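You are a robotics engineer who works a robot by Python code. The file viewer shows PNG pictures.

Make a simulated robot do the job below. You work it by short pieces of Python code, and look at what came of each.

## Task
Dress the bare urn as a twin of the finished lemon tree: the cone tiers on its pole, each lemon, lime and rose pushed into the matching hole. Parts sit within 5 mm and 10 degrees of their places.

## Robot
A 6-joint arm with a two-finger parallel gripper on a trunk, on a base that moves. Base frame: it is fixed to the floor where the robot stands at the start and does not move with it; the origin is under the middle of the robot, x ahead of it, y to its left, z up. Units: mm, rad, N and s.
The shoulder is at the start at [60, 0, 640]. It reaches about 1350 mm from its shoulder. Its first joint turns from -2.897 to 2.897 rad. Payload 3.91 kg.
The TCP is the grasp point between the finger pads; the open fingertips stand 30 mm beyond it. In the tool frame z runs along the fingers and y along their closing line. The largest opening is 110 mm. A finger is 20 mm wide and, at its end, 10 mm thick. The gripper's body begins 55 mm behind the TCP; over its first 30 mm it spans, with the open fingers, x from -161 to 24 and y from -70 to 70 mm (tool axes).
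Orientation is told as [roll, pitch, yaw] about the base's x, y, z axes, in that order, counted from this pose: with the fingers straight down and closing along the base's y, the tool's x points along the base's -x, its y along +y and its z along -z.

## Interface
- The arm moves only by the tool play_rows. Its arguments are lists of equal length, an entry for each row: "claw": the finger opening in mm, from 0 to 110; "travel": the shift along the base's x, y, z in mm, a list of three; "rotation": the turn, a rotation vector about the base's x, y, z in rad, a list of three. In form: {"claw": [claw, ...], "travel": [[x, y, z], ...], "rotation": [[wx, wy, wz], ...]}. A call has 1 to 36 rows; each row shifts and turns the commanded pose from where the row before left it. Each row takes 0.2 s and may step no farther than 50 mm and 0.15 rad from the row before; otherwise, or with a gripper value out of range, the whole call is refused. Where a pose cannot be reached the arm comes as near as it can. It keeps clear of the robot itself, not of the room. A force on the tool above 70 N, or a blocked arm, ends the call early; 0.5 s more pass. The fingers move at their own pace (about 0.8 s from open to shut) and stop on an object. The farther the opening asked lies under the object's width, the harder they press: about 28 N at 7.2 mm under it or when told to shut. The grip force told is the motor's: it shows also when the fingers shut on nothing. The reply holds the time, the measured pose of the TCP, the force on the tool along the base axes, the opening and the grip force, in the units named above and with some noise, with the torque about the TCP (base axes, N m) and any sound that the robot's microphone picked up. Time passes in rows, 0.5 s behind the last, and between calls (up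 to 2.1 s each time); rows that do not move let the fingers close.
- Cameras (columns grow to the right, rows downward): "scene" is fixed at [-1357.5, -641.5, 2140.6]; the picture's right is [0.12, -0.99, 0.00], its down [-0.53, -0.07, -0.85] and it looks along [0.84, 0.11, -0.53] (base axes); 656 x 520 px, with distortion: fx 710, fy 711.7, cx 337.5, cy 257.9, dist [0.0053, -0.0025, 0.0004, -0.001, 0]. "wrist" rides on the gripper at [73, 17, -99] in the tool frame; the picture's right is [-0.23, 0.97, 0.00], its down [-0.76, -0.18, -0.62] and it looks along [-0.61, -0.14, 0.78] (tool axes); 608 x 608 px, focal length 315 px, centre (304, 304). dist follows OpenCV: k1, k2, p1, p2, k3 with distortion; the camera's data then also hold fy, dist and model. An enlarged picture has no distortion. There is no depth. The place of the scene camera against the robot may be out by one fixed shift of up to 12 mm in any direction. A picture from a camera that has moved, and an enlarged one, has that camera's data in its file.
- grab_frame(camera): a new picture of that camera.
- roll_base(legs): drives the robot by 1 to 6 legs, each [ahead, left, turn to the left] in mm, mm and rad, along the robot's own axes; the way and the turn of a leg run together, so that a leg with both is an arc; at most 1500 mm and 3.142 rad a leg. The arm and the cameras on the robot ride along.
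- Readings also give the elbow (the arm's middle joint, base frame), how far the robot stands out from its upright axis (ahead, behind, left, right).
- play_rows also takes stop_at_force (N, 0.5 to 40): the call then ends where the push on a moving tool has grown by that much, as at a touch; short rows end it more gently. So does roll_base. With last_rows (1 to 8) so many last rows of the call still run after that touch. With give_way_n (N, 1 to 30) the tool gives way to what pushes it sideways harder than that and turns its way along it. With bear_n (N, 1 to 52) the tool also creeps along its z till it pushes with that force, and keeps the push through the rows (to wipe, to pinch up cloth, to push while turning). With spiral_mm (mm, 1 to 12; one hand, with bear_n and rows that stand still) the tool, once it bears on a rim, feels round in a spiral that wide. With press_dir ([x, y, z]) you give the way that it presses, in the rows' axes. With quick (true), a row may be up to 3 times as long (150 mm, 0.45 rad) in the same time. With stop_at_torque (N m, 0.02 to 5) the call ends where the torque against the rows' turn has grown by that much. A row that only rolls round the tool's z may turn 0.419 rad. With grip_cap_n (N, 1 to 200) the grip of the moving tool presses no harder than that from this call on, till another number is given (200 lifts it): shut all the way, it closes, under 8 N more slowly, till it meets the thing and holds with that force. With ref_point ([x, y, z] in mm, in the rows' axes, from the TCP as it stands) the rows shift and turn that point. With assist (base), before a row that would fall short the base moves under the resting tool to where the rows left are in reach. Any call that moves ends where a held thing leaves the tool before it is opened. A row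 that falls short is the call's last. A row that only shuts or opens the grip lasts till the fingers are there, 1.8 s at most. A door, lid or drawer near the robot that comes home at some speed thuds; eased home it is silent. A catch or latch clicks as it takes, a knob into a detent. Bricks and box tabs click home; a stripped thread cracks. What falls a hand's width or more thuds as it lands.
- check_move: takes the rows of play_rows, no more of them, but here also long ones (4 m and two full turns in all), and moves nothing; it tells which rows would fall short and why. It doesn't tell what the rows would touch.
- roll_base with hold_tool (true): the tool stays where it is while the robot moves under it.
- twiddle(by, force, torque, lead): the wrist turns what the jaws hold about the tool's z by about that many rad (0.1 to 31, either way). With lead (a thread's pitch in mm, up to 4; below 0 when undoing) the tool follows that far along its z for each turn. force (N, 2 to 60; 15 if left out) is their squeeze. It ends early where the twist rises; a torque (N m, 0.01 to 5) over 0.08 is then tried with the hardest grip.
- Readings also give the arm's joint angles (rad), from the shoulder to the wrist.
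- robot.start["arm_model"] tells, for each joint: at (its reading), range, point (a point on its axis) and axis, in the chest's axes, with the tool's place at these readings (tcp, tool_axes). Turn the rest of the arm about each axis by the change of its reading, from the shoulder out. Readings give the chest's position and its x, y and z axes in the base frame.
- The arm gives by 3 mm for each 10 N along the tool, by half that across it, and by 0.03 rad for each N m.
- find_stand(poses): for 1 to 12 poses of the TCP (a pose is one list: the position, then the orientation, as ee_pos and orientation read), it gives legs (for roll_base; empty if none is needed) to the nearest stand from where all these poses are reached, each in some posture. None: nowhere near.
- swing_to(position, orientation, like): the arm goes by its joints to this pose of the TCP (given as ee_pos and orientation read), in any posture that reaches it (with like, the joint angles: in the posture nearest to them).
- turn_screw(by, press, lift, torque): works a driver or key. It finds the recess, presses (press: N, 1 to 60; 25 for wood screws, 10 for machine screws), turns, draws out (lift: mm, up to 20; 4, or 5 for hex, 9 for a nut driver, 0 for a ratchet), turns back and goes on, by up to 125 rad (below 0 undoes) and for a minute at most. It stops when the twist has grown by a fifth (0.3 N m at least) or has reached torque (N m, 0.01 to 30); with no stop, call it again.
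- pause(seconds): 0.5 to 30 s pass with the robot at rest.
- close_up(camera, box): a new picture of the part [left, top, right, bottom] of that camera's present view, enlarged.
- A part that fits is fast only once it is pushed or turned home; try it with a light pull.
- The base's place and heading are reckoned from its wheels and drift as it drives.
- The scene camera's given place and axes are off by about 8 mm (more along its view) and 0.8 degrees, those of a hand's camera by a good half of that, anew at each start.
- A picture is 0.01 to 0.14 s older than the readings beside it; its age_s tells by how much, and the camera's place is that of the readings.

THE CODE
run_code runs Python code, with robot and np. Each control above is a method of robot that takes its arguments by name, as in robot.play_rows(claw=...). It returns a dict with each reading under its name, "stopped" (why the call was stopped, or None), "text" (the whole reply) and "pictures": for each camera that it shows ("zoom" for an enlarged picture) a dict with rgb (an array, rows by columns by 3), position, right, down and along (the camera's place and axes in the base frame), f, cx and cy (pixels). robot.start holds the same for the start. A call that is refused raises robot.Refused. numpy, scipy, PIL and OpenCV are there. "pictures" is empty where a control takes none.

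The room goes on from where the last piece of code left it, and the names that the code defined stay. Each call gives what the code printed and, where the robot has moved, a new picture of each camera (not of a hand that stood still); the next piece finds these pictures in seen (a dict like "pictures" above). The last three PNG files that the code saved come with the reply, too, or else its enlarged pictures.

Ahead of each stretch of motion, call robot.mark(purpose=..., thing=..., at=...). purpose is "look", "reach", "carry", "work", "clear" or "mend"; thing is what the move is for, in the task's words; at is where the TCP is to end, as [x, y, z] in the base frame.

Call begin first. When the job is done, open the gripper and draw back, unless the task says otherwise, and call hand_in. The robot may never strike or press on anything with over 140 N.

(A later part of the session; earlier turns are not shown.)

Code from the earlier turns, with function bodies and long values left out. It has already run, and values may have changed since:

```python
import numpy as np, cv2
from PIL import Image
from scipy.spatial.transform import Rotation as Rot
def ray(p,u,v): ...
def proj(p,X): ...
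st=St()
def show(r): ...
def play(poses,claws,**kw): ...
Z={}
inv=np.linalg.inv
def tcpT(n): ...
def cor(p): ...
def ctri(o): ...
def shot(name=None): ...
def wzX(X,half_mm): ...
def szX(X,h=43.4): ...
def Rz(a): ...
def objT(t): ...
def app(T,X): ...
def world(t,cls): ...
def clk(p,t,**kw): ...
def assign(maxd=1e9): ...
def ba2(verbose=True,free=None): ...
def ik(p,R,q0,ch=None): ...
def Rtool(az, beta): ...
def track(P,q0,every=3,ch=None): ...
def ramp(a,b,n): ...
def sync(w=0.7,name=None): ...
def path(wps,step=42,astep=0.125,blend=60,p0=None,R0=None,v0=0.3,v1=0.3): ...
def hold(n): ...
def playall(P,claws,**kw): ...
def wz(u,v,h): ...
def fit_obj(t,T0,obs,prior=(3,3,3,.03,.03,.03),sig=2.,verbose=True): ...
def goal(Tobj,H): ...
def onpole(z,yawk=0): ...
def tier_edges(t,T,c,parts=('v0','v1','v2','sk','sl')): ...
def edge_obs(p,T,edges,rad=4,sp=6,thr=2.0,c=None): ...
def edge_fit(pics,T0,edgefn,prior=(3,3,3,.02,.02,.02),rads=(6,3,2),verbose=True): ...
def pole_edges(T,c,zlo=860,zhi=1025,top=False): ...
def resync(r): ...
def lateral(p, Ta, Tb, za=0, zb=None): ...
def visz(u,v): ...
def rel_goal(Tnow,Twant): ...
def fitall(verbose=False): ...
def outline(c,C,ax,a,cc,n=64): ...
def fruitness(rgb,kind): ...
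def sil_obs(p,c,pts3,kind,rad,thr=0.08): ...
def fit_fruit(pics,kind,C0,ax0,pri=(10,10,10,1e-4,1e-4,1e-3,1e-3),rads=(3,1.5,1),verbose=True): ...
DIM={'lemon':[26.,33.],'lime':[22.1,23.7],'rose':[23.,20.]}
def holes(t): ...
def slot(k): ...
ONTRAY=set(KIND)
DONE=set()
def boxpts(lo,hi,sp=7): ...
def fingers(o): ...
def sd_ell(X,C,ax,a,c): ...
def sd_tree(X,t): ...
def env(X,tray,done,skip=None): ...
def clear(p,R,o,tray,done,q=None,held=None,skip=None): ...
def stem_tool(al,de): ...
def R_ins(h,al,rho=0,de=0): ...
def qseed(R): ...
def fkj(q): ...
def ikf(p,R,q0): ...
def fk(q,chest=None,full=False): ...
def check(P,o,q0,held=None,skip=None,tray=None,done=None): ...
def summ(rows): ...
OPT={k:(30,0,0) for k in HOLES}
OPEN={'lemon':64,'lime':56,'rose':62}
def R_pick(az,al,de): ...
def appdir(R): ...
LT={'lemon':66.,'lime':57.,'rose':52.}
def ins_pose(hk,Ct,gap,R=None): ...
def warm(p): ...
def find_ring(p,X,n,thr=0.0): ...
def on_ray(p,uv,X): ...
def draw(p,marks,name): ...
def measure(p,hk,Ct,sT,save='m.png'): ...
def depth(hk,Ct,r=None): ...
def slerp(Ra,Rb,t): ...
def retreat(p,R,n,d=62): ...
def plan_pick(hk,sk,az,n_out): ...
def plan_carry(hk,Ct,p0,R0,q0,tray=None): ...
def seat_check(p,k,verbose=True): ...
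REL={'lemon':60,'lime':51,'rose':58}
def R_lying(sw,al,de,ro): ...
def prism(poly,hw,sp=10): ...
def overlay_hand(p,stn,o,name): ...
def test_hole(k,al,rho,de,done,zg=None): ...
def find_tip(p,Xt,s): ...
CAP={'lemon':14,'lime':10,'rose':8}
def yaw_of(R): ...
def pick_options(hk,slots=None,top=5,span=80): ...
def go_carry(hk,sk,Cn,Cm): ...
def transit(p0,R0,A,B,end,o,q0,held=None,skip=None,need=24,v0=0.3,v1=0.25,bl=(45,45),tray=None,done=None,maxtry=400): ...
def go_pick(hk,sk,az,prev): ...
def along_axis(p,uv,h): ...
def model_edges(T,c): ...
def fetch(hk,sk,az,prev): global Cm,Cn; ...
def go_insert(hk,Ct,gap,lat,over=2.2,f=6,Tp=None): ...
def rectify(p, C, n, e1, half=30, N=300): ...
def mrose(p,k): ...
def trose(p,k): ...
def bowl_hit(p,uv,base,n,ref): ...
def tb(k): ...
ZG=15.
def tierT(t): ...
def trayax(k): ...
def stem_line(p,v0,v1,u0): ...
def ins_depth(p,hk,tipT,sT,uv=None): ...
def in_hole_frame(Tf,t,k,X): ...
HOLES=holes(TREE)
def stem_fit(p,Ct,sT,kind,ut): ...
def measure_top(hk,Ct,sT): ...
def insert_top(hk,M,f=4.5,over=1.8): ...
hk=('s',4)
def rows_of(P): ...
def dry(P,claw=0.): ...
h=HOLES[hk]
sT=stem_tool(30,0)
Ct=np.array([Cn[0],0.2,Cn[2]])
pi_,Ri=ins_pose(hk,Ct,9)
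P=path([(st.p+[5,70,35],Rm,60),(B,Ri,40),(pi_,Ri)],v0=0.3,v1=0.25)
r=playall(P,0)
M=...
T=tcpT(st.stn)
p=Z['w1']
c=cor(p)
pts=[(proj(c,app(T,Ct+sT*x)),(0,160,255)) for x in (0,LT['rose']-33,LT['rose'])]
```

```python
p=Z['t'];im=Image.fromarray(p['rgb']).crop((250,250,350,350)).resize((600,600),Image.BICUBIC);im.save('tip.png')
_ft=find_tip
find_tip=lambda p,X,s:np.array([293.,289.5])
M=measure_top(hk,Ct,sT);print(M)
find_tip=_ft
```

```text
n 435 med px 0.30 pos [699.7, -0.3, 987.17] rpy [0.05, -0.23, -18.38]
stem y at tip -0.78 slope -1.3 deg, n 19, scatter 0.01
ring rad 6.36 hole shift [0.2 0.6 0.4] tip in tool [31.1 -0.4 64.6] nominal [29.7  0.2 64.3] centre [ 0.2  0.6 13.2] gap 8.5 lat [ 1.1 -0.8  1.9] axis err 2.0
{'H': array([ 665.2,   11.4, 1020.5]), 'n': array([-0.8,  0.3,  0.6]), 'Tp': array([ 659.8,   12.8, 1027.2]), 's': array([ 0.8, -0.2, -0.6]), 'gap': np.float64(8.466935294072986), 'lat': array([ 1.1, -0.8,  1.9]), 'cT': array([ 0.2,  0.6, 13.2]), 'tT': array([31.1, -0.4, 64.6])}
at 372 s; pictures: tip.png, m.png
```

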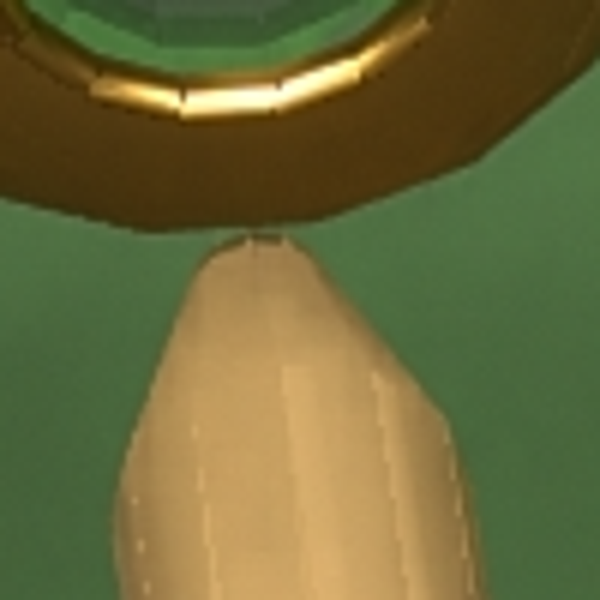

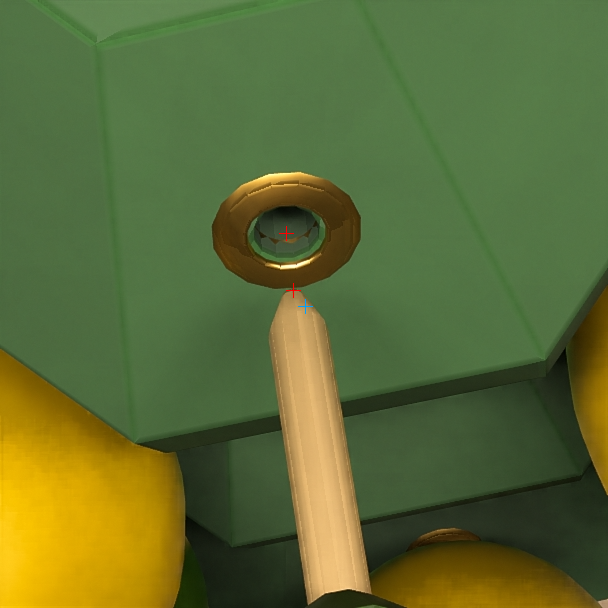

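```python
r=insert_top(hk,M)
```

```text
t 375.7 stop None pos [636.7, 21.7, 1049.8] ori [0.02, 0.421, 2.826] F [-0.7, 0.3, 0.6] M [0.04, 0.05, 0.06] open 48.0 grip 6.7 q [-0.105, -0.164, 0.0, 1.81, -0.206, 1.121, -2.663]
depth 30.3 push 1.0 side [0.1 0.1 0. ]
at 376 s; pictures: scene, wrist, 425_zoom.png
```

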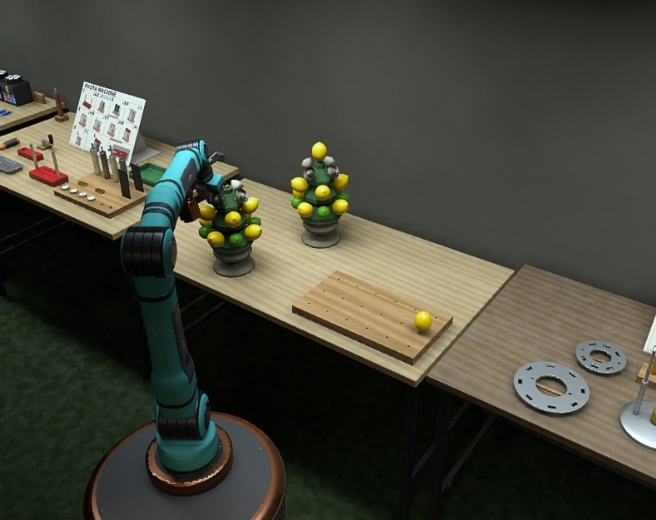

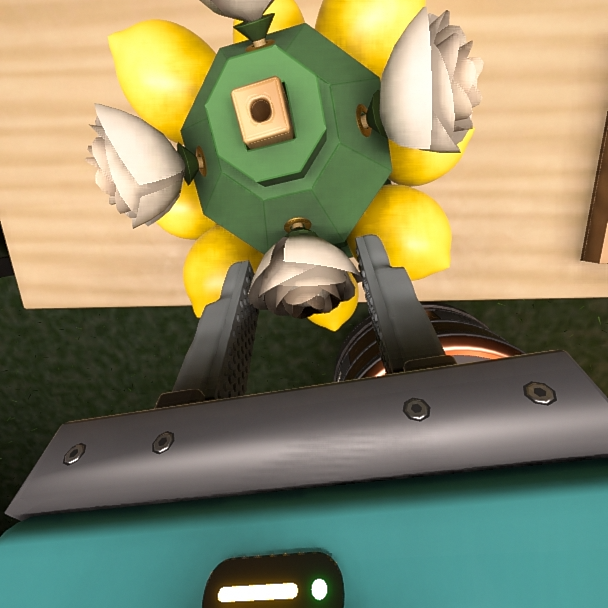

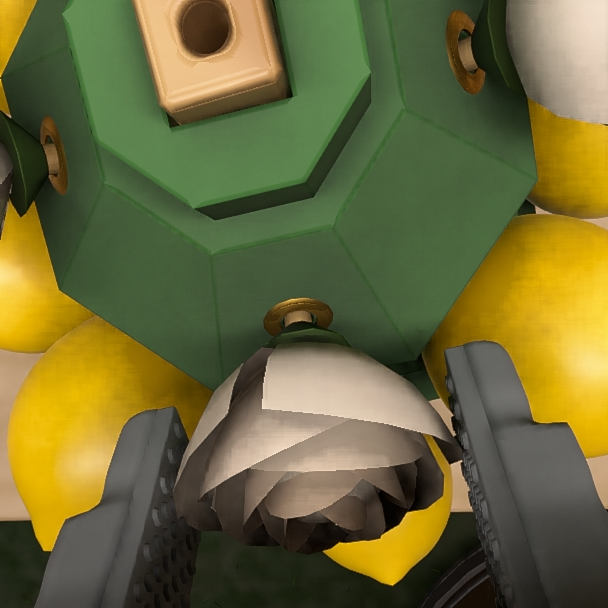

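```python
DONE.add(hk);prev=hk
Z['poleB']=wzX(np.array([700,0.3,1061.1]),22)
Z['s_mr2']=szX(np.array([924.6,-282.3,1060]),30)
Z['s_ur2']=szX(np.array([699.8,-0.1,1060]),30)
print(HOLES['t',0],OPT['t',0],ONTRAY,slot((1,5)),st.last['joint angles'],yaw_of(st.R))
```

```text
{'kind': 'lemon', 'az': 0, 'p': array([ 699.8,   -0.1, 1061.1]), 'n': array([0., 0., 1.])} (30, 0, 0) {(1, 5)} [ 366.2 -679.3  811. ] [-0.105, -0.164, 0.0, 1.81, -0.206, 1.121, -2.663] 161.754980137437
at 376 s; pictures: 427_zoom.png, 428_zoom.png, 429_zoom.png
```

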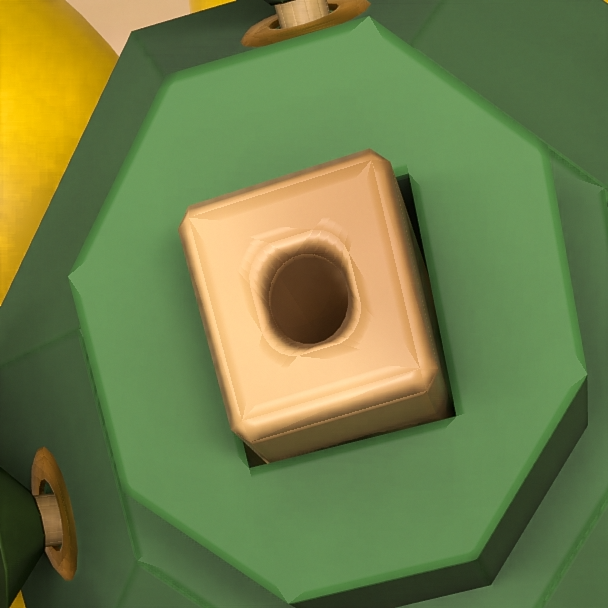

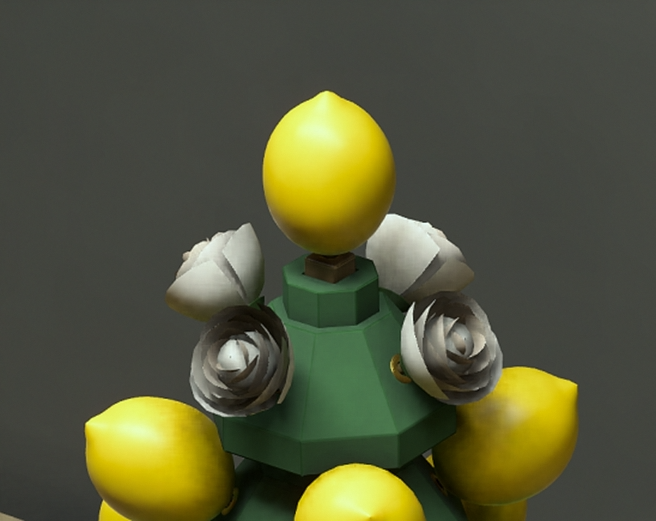

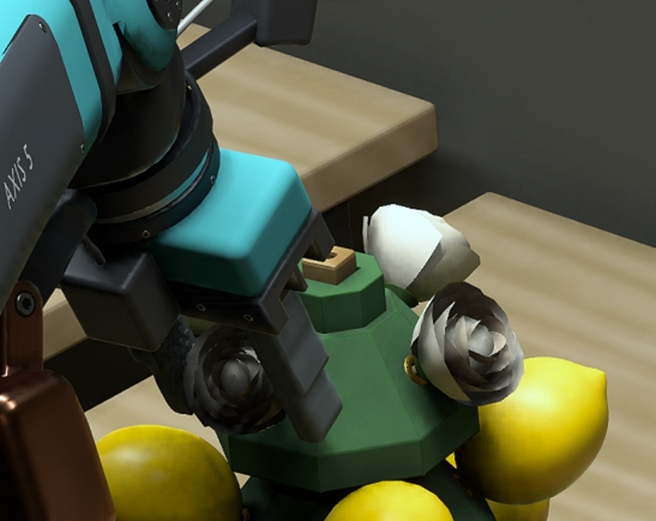

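```python
try:
    print(ctri([(Z['poleA'],(307,210)),(Z['poleB'],(305,297))]))
except Exception as e: print(e)
for k,uv in(('poleA',(307,210)),('poleB',(305,297))):
    o,d=ray(cor(Z[k]),*uv);print(k,o,d,o+d*(1061.1-o[2])/d[2])
o,d=ray(cor(Z['s1']),392,90);print('scene',o+d*(1062.3-o[2])/d[2], o+d*(700-o[0])/d[0])
hk=('t',0)
for az in (30,60,75,90,110,130):
    HOLES[hk]['az']=az
    print(az,pick_options(hk,top=2,span=60))
```

```text
not enough values to unpack (expected 3, got 2)
poleA [ 629.5    5.  1192.7] [ 0.5 -0.  -0.9] [ 700.1   -0.  1061.1]
poleB [ 661.1   -1.6 1168.9] [ 0.3  0.  -0.9] [ 700.3    0.  1061.1]
scene [ 700.3   -0.1 1062.3] [ 700.    -0.2 1062.4]
30 [(26.2, (1, 5), 70, {'fing': (23, 'tray'), 'body': (90, 'tray'), 'arm': (116, 'tray'), 'joint': 0.17, 'q6': 1.63}), (26.6, (1, 5), 60, {'fing': (23, 'tray'), 'body': (90, 'tray'), 'arm': (116, 'tray'), 'joint': 0.24, 'q6': 1.56})]
60 [(24.7, (1, 5), 70, {'fing': (23, 'tray'), 'body': (90, 'tray'), 'arm': (116, 'tray'), 'joint': 0.17, 'q6': 1.63}), (25.1, (1, 5), 60, {'fing': (23, 'tray'), 'body': (90, 'tray'), 'arm': (116, 'tray'), 'joint': 0.24, 'q6': 1.56})]
75 [(25.1, (1, 5), 65, {'fing': (23, 'tray'), 'body': (90, 'tray'), 'arm': (116, 'tray'), 'joint': 0.21, 'q6': 1.6}), (25.7, (1, 5), 75, {'fing': (23, 'tray'), 'body': (90, 'tray'), 'arm': (116, 'tray'), 'joint': 0.14, 'q6': 1.65})]
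90 [(25.2, (1, 5), 70, {'fing': (23, 'tray'), 'body': (90, 'tray'), 'arm': (116, 'tray'), 'joint': 0.17, 'q6': 1.63}), (26.6, (1, 5), 60, {'fing': (23, 'tray'), 'body': (90, 'tray'), 'arm': (116, 'tray'), 'joint': 0.24, 'q6': 1.56})]
110 [(26.2, (1, 5), 70, {'fing': (23, 'tray'), 'body': (90, 'tray'), 'arm': (116, 'tray'), 'joint': 0.17, 'q6': 1.63}), (27.6, (1, 5), 60, {'fing': (23, 'tray'), 'body': (90, 'tray'), 'arm': (116, 'tray'), 'joint': 0.24, 'q6': 1.56})]
130 [(27.2, (1, 5), 70, {'fing': (23, 'tray'), 'body': (90, 'tray'), 'arm': (116, 'tray'), 'joint': 0.17, 'q6': 1.63}), (31.8, (1, 5), 80, {'fing': (23, 'tray'), 'body': (90, 'tray'), 'arm': (116, 'tray'), 'joint': 0.12, 'q6': 1.68})]
at 376 s; pictures: none, as the robot has not moved
```

```python
HOLES[hk]['p']=np.array([700.2,0.,1061.1]);HOLES[hk]['az']=65;sk=(1,5);az=60
kind='lemon';pk='rose';al,rho,de=OPT[hk];Rg=R_pick(az,al,de);pg=slot(sk)-Rg[:,2]*ZG;o1=REL[pk]
n=HOLES[prev]['n'];A=retreat(st.p,st.R,n*0.8,85)
of=lambda N:[o1]*4+list(ramp(o1,OPEN[kind],2))+[OPEN[kind]]*(N-6)
w,P,c=transit(st.p,st.R,(A,st.R),(pg+appdir(Rg)*105,Rg),(pg,Rg),of,st.last['joint angles'],v0=0.22,v1=0.2,bl=(45,50),need=22)
cl=of(len(P));rows=check(P,cl,st.last['joint angles'])[0]
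print(w,c,len(P),summ(rows));print(np.array([p for p,R in P]).round());print(dry(P))
Z['s_last']=szX(slot(sk),20)
p=Z['s_last'];draw(p,[(proj(cor(p),slot(sk)),(255,0,0))],'sl.png')
```

```text
2.0 [] 26 {'fing': (2, 'fruit'), 'body': (37, 'trayfruit'), 'arm': (56, 'trayfruit'), 'held': (999, ''), 'joint': 0.25, 'dq': 0.1, 'q6': 1.13, 'n': 26}
[[ 633.   23. 1054.]
 [ 619.   28. 1072.]
 [ 595.   28. 1100.]
 [ 574.   -5. 1103.]
 [ 562.  -43. 1093.]
 [ 550.  -81. 1084.]
 [ 538. -119. 1074.]
 [ 526. -157. 1065.]
 [ 514. -195. 1055.]
 [ 501. -233. 1045.]
 [ 489. -271. 1036.]
 [ 477. -309. 1026.]
 [ 465. -347. 1017.]
 [ 453. -385. 1007.]
 [ 441. -423.  998.]
 [ 429. -461.  988.]
 [ 416. -498.  979.]
 [ 404. -536.  969.]
 [ 392. -574.  959.]
 [ 380. -612.  950.]
 [ 368. -650.  940.]
 [ 356. -686.  926.]
 [ 354. -700.  889.]
 [ 358. -693.  854.]
 [ 361. -688.  832.]
 [ 362. -686.  824.]]
{'stopped': None, 'text': 'every row is in reach', 'every row is in reach': '', 'pictures': {}}
at 376 s; pictures: scene, wrist, sl.png
```

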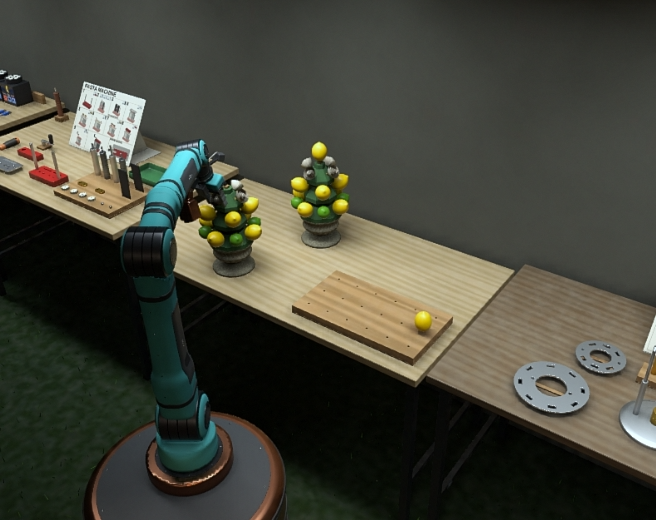

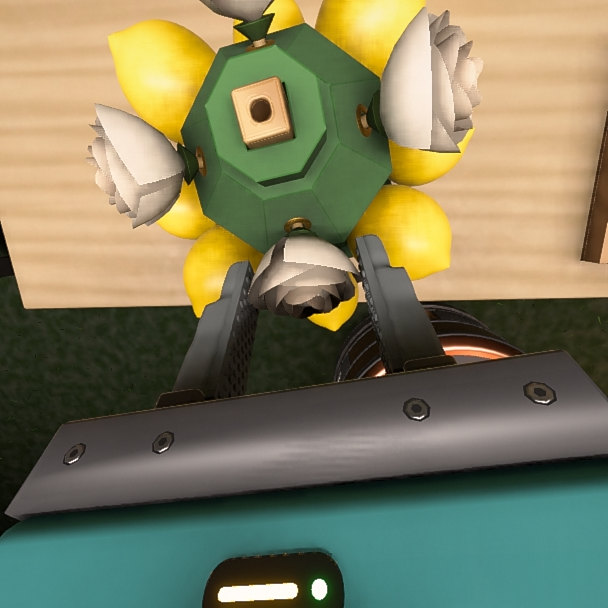

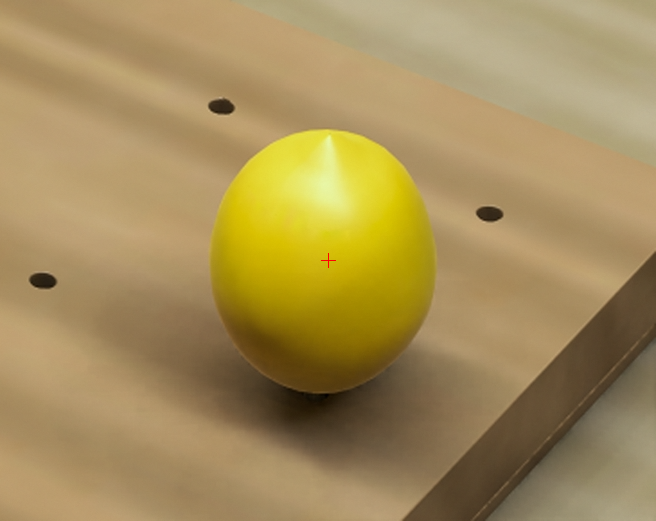

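```python
Cn,Cm=go_pick(hk,sk,az,prev);Image.fromarray(Z['g']['rgb']).save('g.png')
Z['s_ur3']=szX(np.array([699.8,-0.1,1040]),30);Image.fromarray(Z['s_ur3']['rgb']).save('u.png')
```

```text
to tray: margin 2.0 via [] {'fing': (2, 'fruit'), 'body': (37, 'trayfruit'), 'arm': (56, 'trayfruit'), 'held': (999, ''), 'joint': 0.25, 'dq': 0.1, 'q6': 1.13, 'n': 26} [2, 6, 31, 34, 41, 68, 79, 100, 129, 163, 199, 218, 208, 198, 188, 179, 170, 157, 126, 97, 73, 55, 28, 8, 6, 6]
t 383.0 stop None pos [359.4, -685.9, 824.4] ori [0.003, -0.524, 1.052] F [-0.6, -0.7, -0.3] M [-0.03, -0.01, -0.01] open 64.0 grip 0.2 q [1.26, 0.421, 0.0, 1.524, 0.379, 1.569, -2.386]
slot in tool [-0.8 -2.6 16.3]
lemon [ 363.7 -678.8  810.1] ax [0.0, -0.0, 1.0] a 26.72 c 32.63 n [41] med 0.70
seen in tool [ 0.3 -0.2 16.6]
at 383 s; pictures: scene, wrist, g.png, u.png
```

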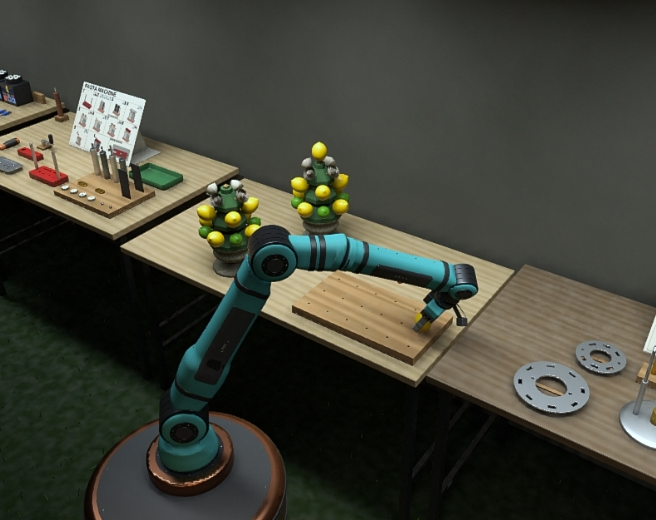

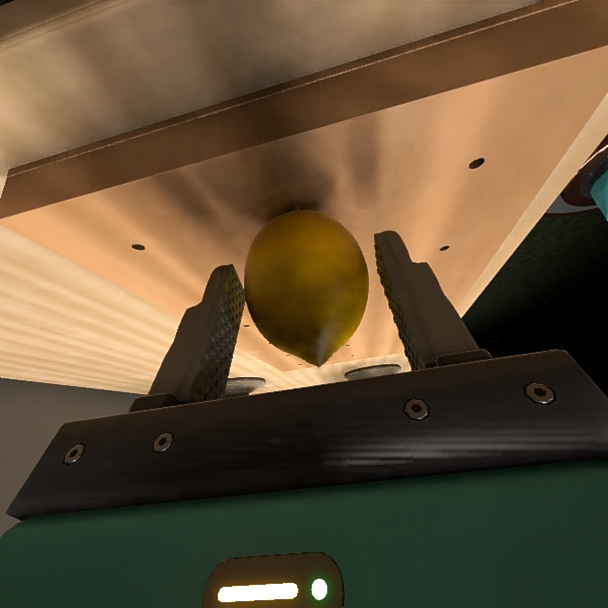

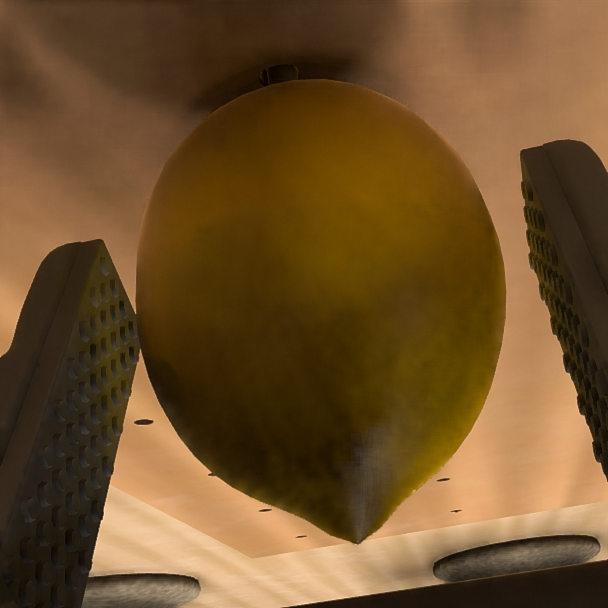

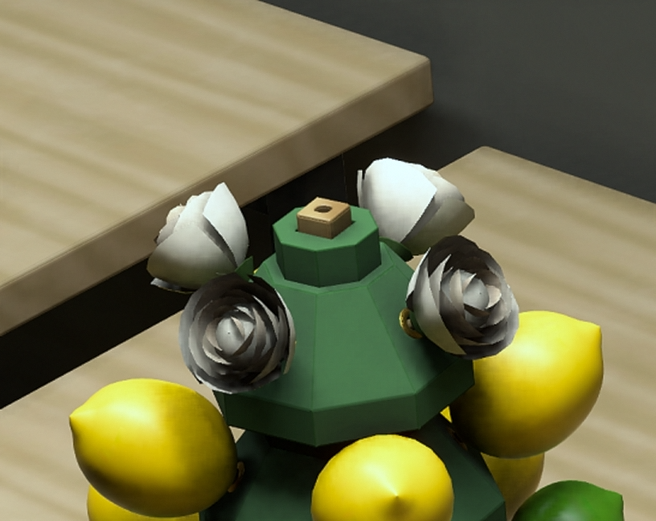

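```python
sync(0.5)
h=HOLES[hk];kind=h['kind'];al,rho,de=OPT[hk];sT=stem_tool(al,de)
Cb=0.6*Cn+0.4*Cm;dy=float(0.4*Cn[1]+0.6*Cm[1]);dy=dy if abs(dy)>0.7 else 0.
Ct=np.array([Cb[0],0.2,Cb[2]]);p0=st.p+st.R[:,1]*dy;R0=st.R;q0=st.last['joint angles'];tray=set()
L=[(p0+[0,0,d],R0) for d in (2,7,15,26,41)];pi_,Ri=ins_pose(hk,Ct,9)
B=pi_+h['n']*45
w,P,c=transit(L[-1][0],R0,(p0+[0,0,135],R0),(B,Ri),(pi_,Ri),2*DIM[kind][0],q0,held=(Ct,sT,kind),bl=(70,35),v0=0.5,tray=tray)
print('to tree: margin',w,'via',c,summ(check(P,2*DIM[kind][0],q0,held=(Ct,sT,kind),tray=tray)[0]),dy,Ct)
print(np.array([p for p,R in P]).round());d=dry(L+P);print(d['text'])
```

```text
actual-commanded [-2.8  0.1  0.7] [1.2 1.6 5.9]
to tree: margin 22.820119772987372 via [] {'fing': (60, 'tree'), 'body': (123, 'fruit'), 'arm': (146, 'fruit'), 'held': (7, 'tree'), 'joint': 0.25, 'dq': 0.09, 'q6': 1.52, 'n': 24} -1.1458204743487386 [-0.4  0.2 16.4]
[[ 362. -686.  886.]
 [ 364. -683.  920.]
 [ 372. -666.  955.]
 [ 387. -635.  977.]
 [ 404. -601.  989.]
 [ 421. -566. 1001.]
 [ 438. -532. 1013.]
 [ 455. -497. 1025.]
 [ 472. -462. 1037.]
 [ 490. -428. 1049.]
 [ 507. -393. 1061.]
 [ 524. -359. 1073.]
 [ 541. -324. 1085.]
 [ 558. -289. 1097.]
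 [ 575. -255. 1109.]
 [ 592. -220. 1121.]
 [ 609. -186. 1133.]
 [ 626. -151. 1145.]
 [ 643. -116. 1157.]
 [ 660.  -82. 1169.]
 [ 677.  -47. 1182.]
 [ 694.  -14. 1183.]
 [ 697.   -8. 1160.]
 [ 697.   -8. 1150.]]
every row is in reach
at 383 s; pictures: scene, wrist
```

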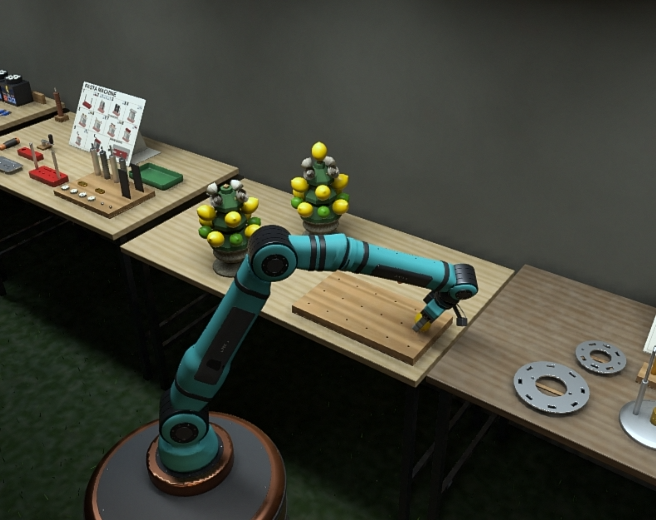

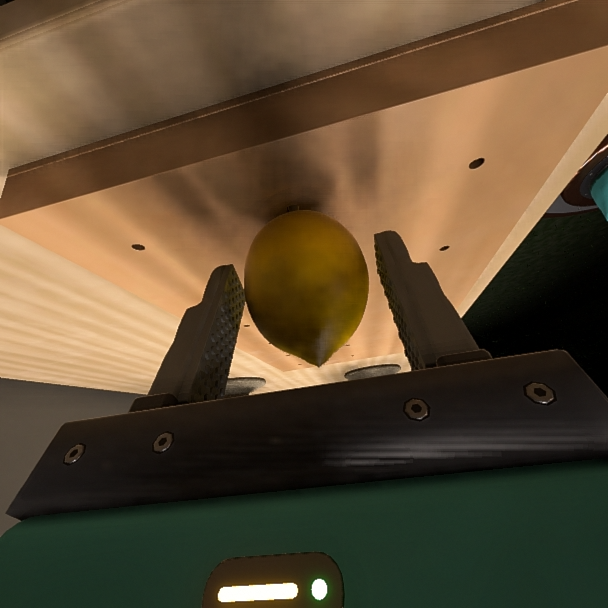

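```python
robot.mark(purpose='carry',thing=kind,at=(pi_-h['n']*40).tolist())
r=play([(p0,R0)]*(2 if dy else 1),[st.claw,0] if dy else [0],grip_cap_n=CAP[kind]);show(r);assert r['opening']>25 and r['finger_force']>3
r=playall(L+P,0);show(r);ONTRAY.discard(sk);shot();print('out of reach' in r['text'])
Z['t']=wzX(h['p']+h['n']*8,20);print('actual-cmd',tcpT(st.stn)[:3,3]-st.p)
T=tcpT(st.stn);Xt=app(T,Ct+sT*LT[kind]);print('tip nominal',Xt)
Z['st']=szX(h['p']+h['n']*12,10)
for k in('t','st'):
    p=Z[k];c=cor(p);print(k,proj(c,h['p']),proj(c,Xt));draw(p,[(proj(c,h['p']),(0,160,255)),(proj(c,Xt),(255,0,0))],k+'.png')
```

```text
t 384.2 stop None pos [362.0, -686.2, 824.4] ori [0.004, -0.528, 1.052] F [-0.3, -0.3, 1.2] M [-0.03, -0.05, 0.01] open 51.5 grip 11.0 q [1.258, 0.422, 0.0, 1.52, 0.38, 1.571, -2.384]
t 391.1 stop None pos [696.6, -7.7, 1149.8] ori [0.002, -0.529, 1.137] F [0.0, 0.5, -0.6] M [0.02, 0.02, 0.01] open 50.2 grip 12.8 q [0.171, 0.021, 0.0, 1.456, 0.511, 1.52, -1.297]
False
actual-cmd [ 0.3 -0.5 -0.2]
tip nominal [ 700.6   -0.1 1069.9]
t [294.4 234.3] [301.1 313. ]
st [332.8 309.8] [329.9 272.3]
at 391 s; pictures: scene, wrist, t.png, st.png
```

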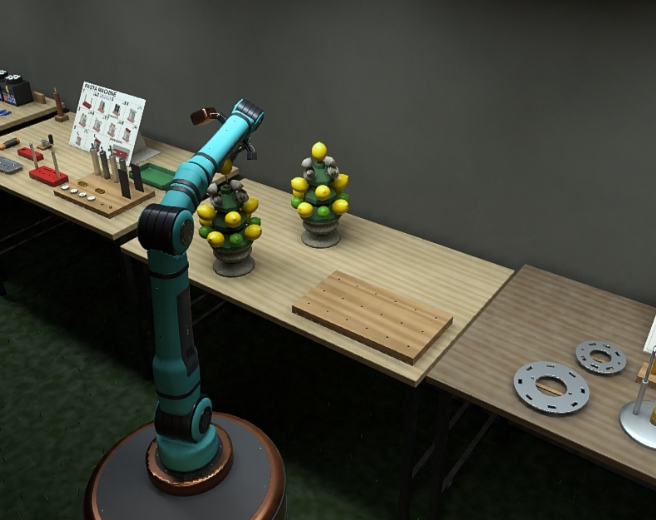

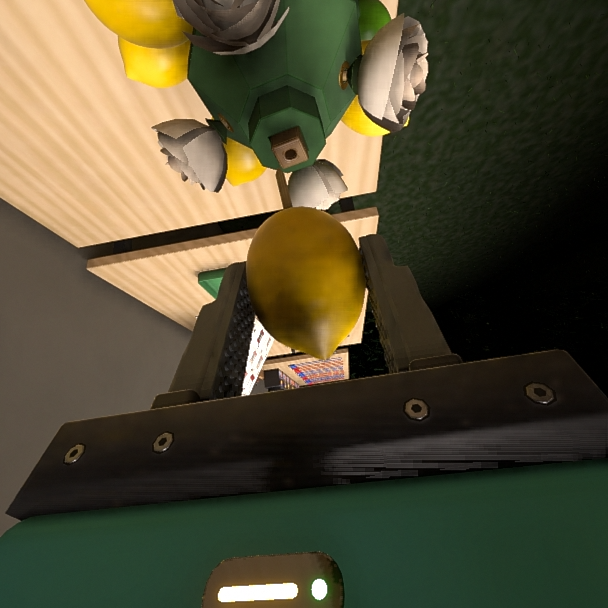

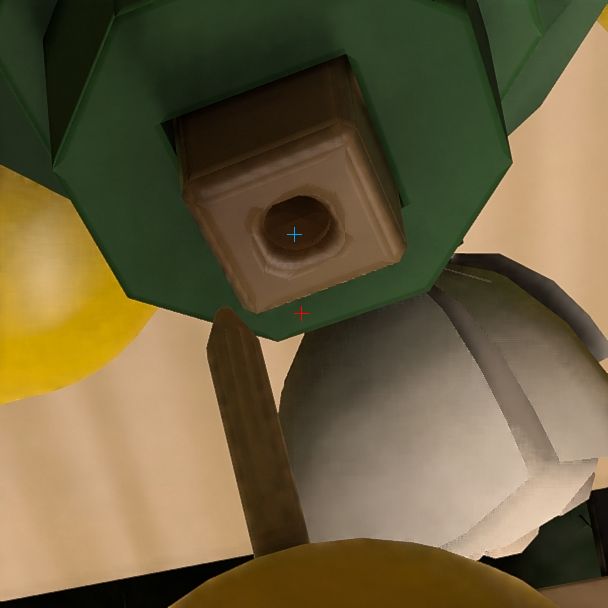

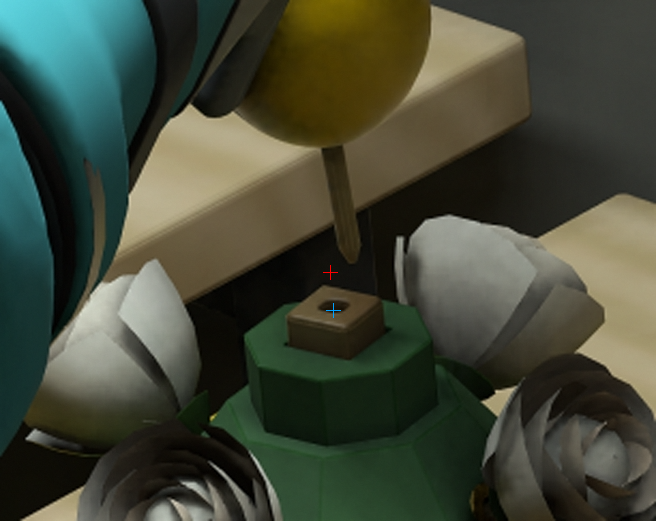

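```python
pw,ps=Z['t'],Z['st'];ds=np.array([334,305.5])-proj(cor(ps),h['p'])
print('scene offset',ds)
def tr2(uw,us):
    o1,d1=ray(cor(pw),*uw);o2,d2=ray(cor(ps),*(np.array(us)-ds));A=np.c_[d1,-d2];t=np.linalg.lstsq(A,o2-o1,rcond=None)[0];a,b=o1+d1*t[0],o2+d2*t[1];return (a+b)/2,np.linalg.norm(a-b)
H,e=tr2((298,227),(334,305.5));print('hole',H,e)
Tp,e=tr2((225,313),(350.5,261));print('tip',Tp,e)
# axis from two planes
def plane(p,a,b,off=0):
    o,d1=ray(cor(p),*(np.array(a)-off));_,d2=ray(cor(p),*(np.array(b)-off));n=np.cross(d1,d2);return n/np.linalg.norm(n)
def centre_line(p,ys,x0,x1,thr=None):
    im=p['rgb'].astype(float);out=[]
    for y in ys:
        row=im[y-1:y+2].mean(0);g=np.linalg.norm(row[2:]-row[:-2],axis=1);out.append((y,[int(i+1) for i in np.argsort(-g[x0:x1])[:6]+x0]))
    return out
print(centre_line(pw,(360,400,480,520,540),195,320));print(centre_line(ps,(152,170,200,225,240),315,368))
Image.fromarray(ps['rgb']).crop((290,130,400,330)).resize((440,800),Image.BICUBIC).save('sz.png')
Z['w2']=wz(300,260,110)
```

```text
scene offset [ 1.2 -4.3]
hole [ 699.4   -0.4 1061.4] 0.38232227479690256
tip [ 706.3   -3.  1068.6] 0.7292400881302418
[(360, [293, 264, 292, 207, 208, 263]), (400, [280, 274, 217, 279, 273, 216]), (480, [236, 235, 237, 292, 293, 234]), (520, [245, 246, 304, 305, 303, 244]), (540, [250, 249, 309, 251, 308, 310])]
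[(152, [321, 322, 320, 344, 343, 345]), (170, [347, 325, 346, 326, 324, 348]), (200, [330, 331, 329, 352, 351, 353]), (225, [334, 357, 358, 333, 336, 337]), (240, [360, 336, 359, 335, 337, 361])]
at 391 s; pictures: sz.png
```

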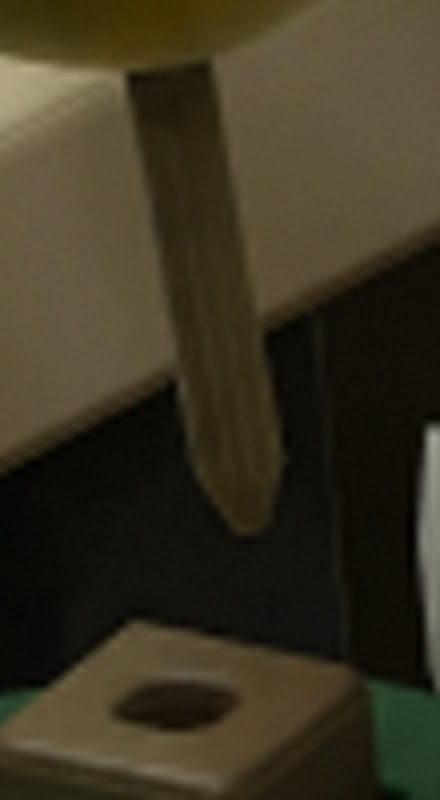

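```python
n1=plane(pw,(235.5,360),(279.5,540));n2=plane(ps,(332.5,152),(348,240),ds)
s=np.cross(n1,n2);s/=np.linalg.norm(s);s*=-np.sign(s[2]);np.set_printoptions(precision=3,suppress=True)
Tp,e=tr2((224.5,314),(351.5,262));print('tip',Tp,e)
print('axis',s,np.degrees(np.arccos(-s[2])),'centre',Tp-s*66,'in tool',app(inv(T),Tp-s*66),'nominal',Ct,'axis tool',T[:3,:3].T@s,sT)
try:
    out=fit_fruit([Z['w2']],'lemon',Tp-s*66,-s,pri=(2,2,2,.03,.03,.3,.3));print(out[0],app(inv(T),out[0]))
except Exception as ex: print(ex)
s2=Tp-app(T,Ct);print(np.linalg.norm(s2),s2/np.linalg.norm(s2))
```

```text
tip [ 706.383   -3.08  1068.476] 0.3761024202913747
axis [ 0.083 -0.043 -0.996] 5.383569639070779 centre [ 700.879   -0.244 1134.185] in tool [ 0.229 -0.08  18.076] nominal [-0.359  0.2   16.421] axis tool [ 0.506 -0.095  0.857] [0.5   0.    0.866]
lemon [ 701.264    0.008 1132.572] ax [-0.038, 0.042, 0.998] a 25.92 c 33.05 n [57] med 0.57
[ 701.264    0.008 1132.572] [ 0.706 -0.326 19.665]
67.7438622821947 [ 0.087 -0.039 -0.995]
at 391 s; pictures: none, as the robot has not moved
```

```python
np.set_printoptions(precision=1,suppress=True)
n=h['n'];H=np.array([699.6,-0.3,1061.3]);tT=app(inv(T),Tp);sTm=T[:3,:3].T@s
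D=Rot.from_rotvec(np.cross(s,-n)*0.95).as_matrix();arm=T[:3,3]-Tp;d=Tp-H;gap=d@n;lat=d-gap*n
b=st.p-lat+D@arm-arm-n*(gap-3.5);R=D@st.R
robot.mark(purpose='carry',thing='lemon',at=(b-n*34).tolist())
Pq=[(st.p+(b-st.p)*u,slerp(st.R,R,u)) for u in (0.3,0.7,1.0)]
r=play(Pq,[0]*3);show(r);shot()
T=tcpT(st.stn);Xt=app(T,tT);print('tip',Xt,'axis',T[:3,:3]@sTm*100)
Z['t']=wzX(h['p']+h['n']*8,20);Z['st']=szX(h['p']+h['n']*12,10)
for k in('t','st'):
    p=Z[k];c=cor(p);print(k,proj(c,H),proj(c,Xt));draw(p,[(proj(c,H),(0,160,255)),(proj(c,Xt),(255,0,0))],k+'.png')
```

```text
t 392.1 stop None pos [696.6, -8.8, 1146.2] ori [0.099, -0.528, 1.086] F [-0.2, -0.5, -0.3] M [0.02, 0.01, -0.02] open 50.2 grip 13.3 q [0.18, 0.044, 0.0, 1.438, 0.534, 1.59, -1.264]
tip [ 699.6   -1.  1064.6] axis [   0.7   -0.7 -100. ]
t [291.1 231.4] [292.6 255. ]
st [333.3 310.3] [335.2 296.7]
at 392 s; pictures: scene, wrist, t.png, st.png
```

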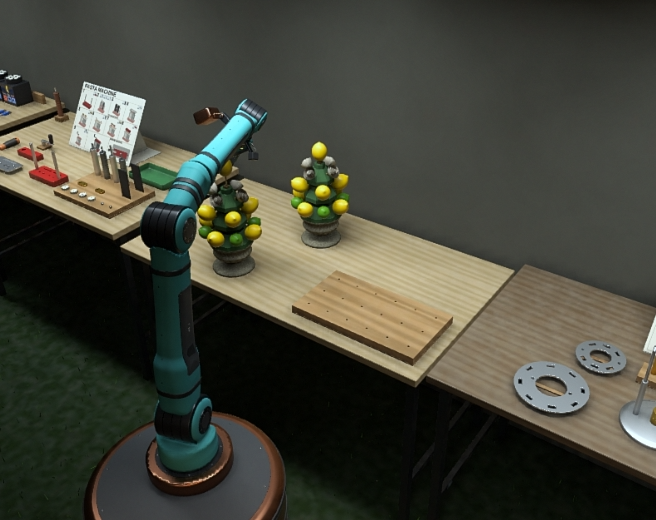

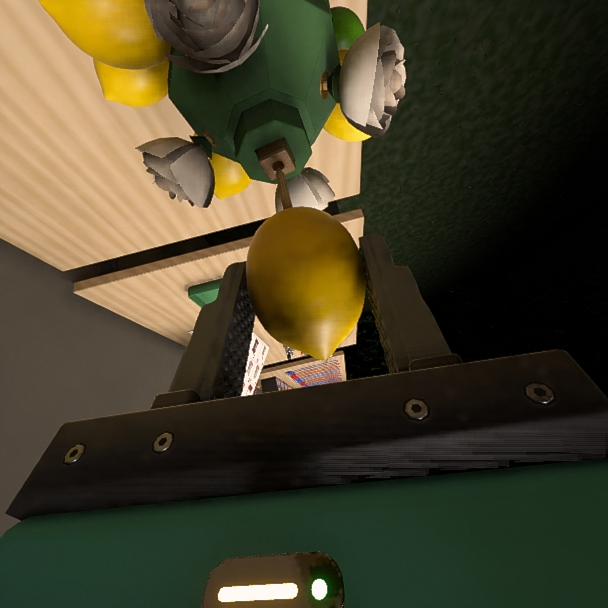

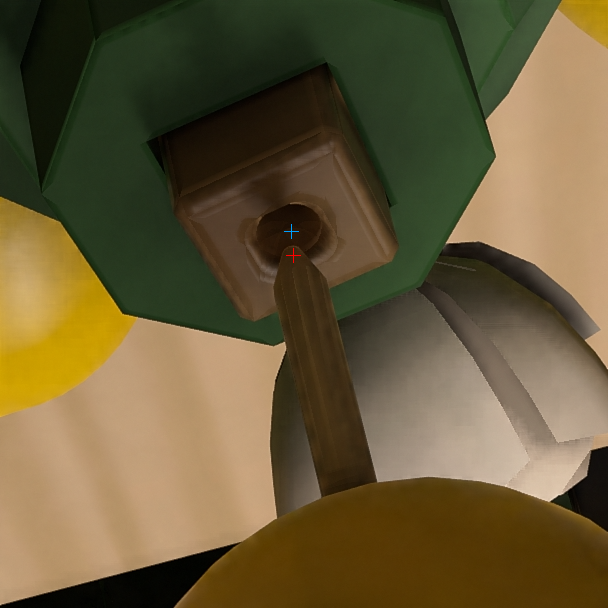

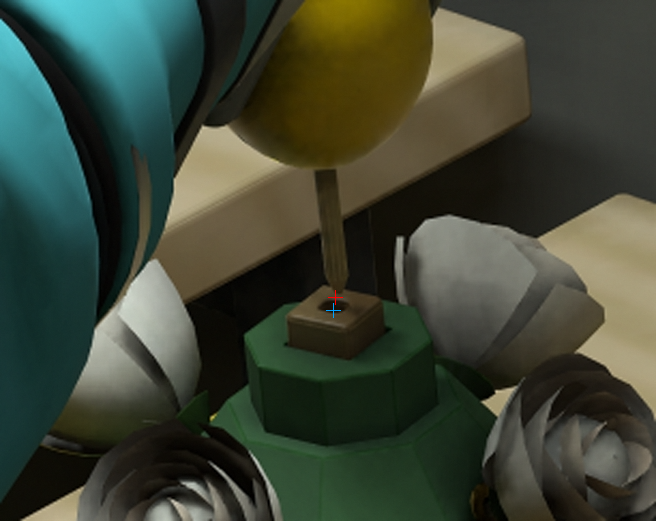

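```python
b=st.p+np.array([0.1,0.9,0]);R=st.R;trav=(Xt-H)@n+30.5;over=2.0
robot.mark(purpose='work',thing='lemon',at=(b-n*trav).tolist())
ds_=[1.0]+list(np.linspace(1.0,trav-3.5,10)[1:])+list(np.linspace(trav-3.5,trav+over,6)[1:])
r=play([(b-n*d,R) for d in ds_],[0]*len(ds_),stop_at_force=5.5);show(r);shot();F=np.array(r['ft_force'])
T=tcpT(st.stn);print('depth %.1f'%(-(app(T,tT)-H)@n),F)
if r['stopped']: sync(0.6)
Z['f2']=wz(300,240,130);Z['st']=szX(h['p']+h['n']*25,15);Z['sm']=szX(np.array([924.6,-282.3,1086]),15)
```

```text
t 395.2 stop None pos [697.3, -7.8, 1113.5] ori [0.099, -0.53, 1.086] F [1.0, -0.4, 4.7] M [0.01, 0.0, -0.03] open 50.2 grip 13.0 q [0.178, 0.035, 0.0, 1.508, 0.536, 1.536, -1.295]
depth 29.4 [ 1.  -0.4  4.7]
at 395 s; pictures: scene, wrist, 455_zoom.png, 456_zoom.png, 457_zoom.png
```

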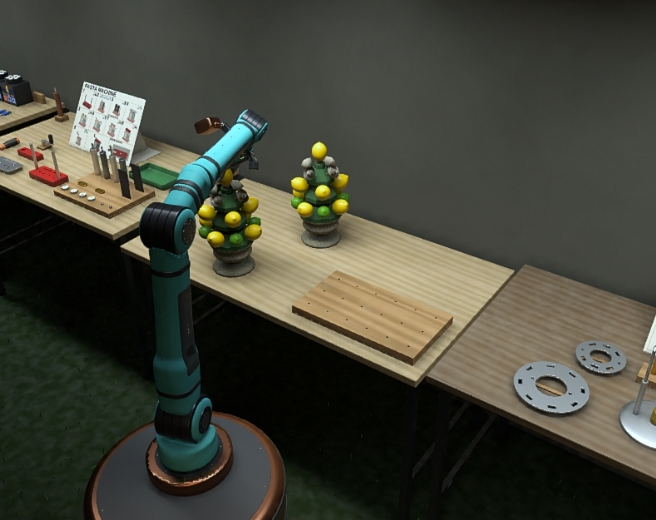

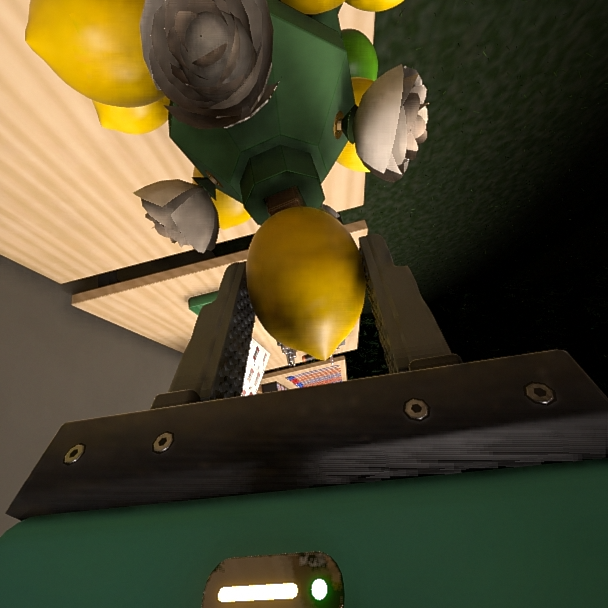

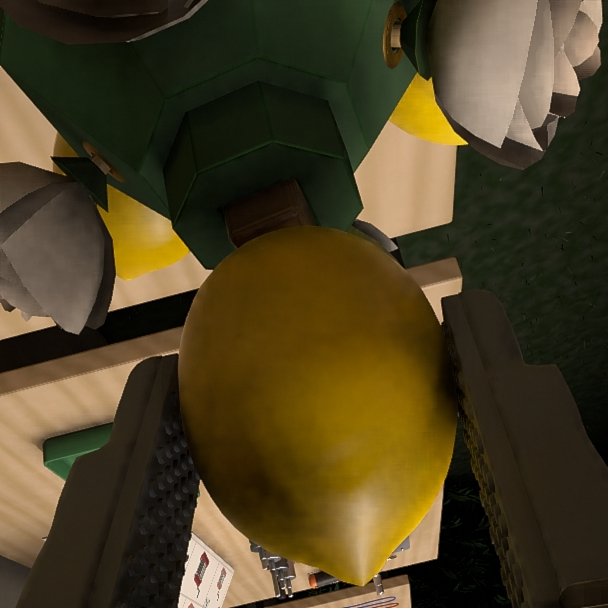

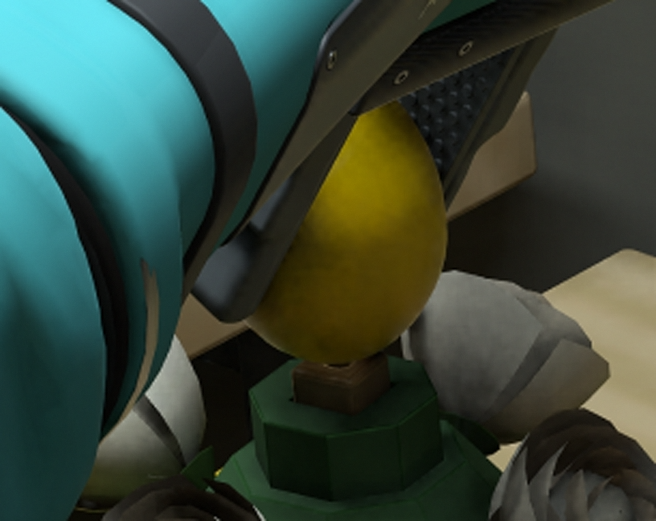

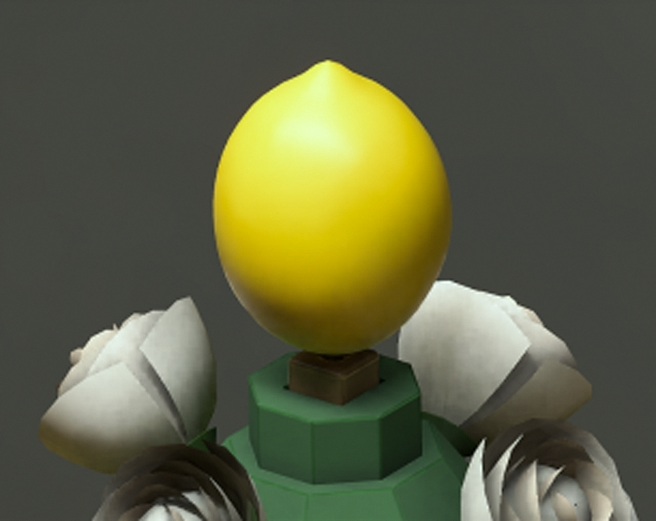

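```python
DONE.add(hk)
zt=st.R[:,2];A=st.p-zt*70;E=st.p-zt*190+np.array([-10,25,0])
P=path([(A,st.R,30),(E,st.R)],p0=st.p,R0=st.R,v0=0.22,v1=0.25)
cl=[64]*2+list(ramp(64,85,3))+[85]*(len(P)-5)
d=dry(P);print(d['text'],np.array([p for p,R in P]).round(),summ(check(P,cl,st.last['joint angles'])[0]))
assert 'every row is in reach' in d['text']
robot.mark(purpose='clear',thing='lemon',at=E.tolist())
play(hold(1),[64])
r=playall(P,cl);show(r);shot()
Z['fin_u']=szX(np.array([699.8,-0.1,950]),75);Z['fin_m']=szX(np.array([924.6,-282.3,950]),75)
Z['fin_w']=wzX(np.array([699.8,-0.1,1000]),170)
```

```text
every row is in reach [[ 695.  -12. 1118.]
 [ 692.  -23. 1138.]
 [ 686.  -40. 1171.]
 [ 677.  -53. 1207.]
 [ 668.  -65. 1243.]
 [ 662.  -72. 1265.]
 [ 659.  -75. 1274.]] {'fing': (4, 'fruit'), 'body': (47, 'fruit'), 'arm': (66, 'fruit'), 'held': (999, ''), 'joint': 0.14, 'dq': 0.08, 'q6': 1.55, 'n': 7}
t 399.3 stop None pos [659.7, -76.2, 1275.5] ori [0.106, -0.53, 1.082] F [0.0, 0.5, -0.1] M [-0.02, -0.01, 0.0] open 85.1 grip 0.1 q [0.302, 0.079, 0.0, 1.152, 0.569, 1.869, -1.23]
at 399 s; pictures: scene, wrist, 463_zoom.png, 464_zoom.png, 465_zoom.png
```

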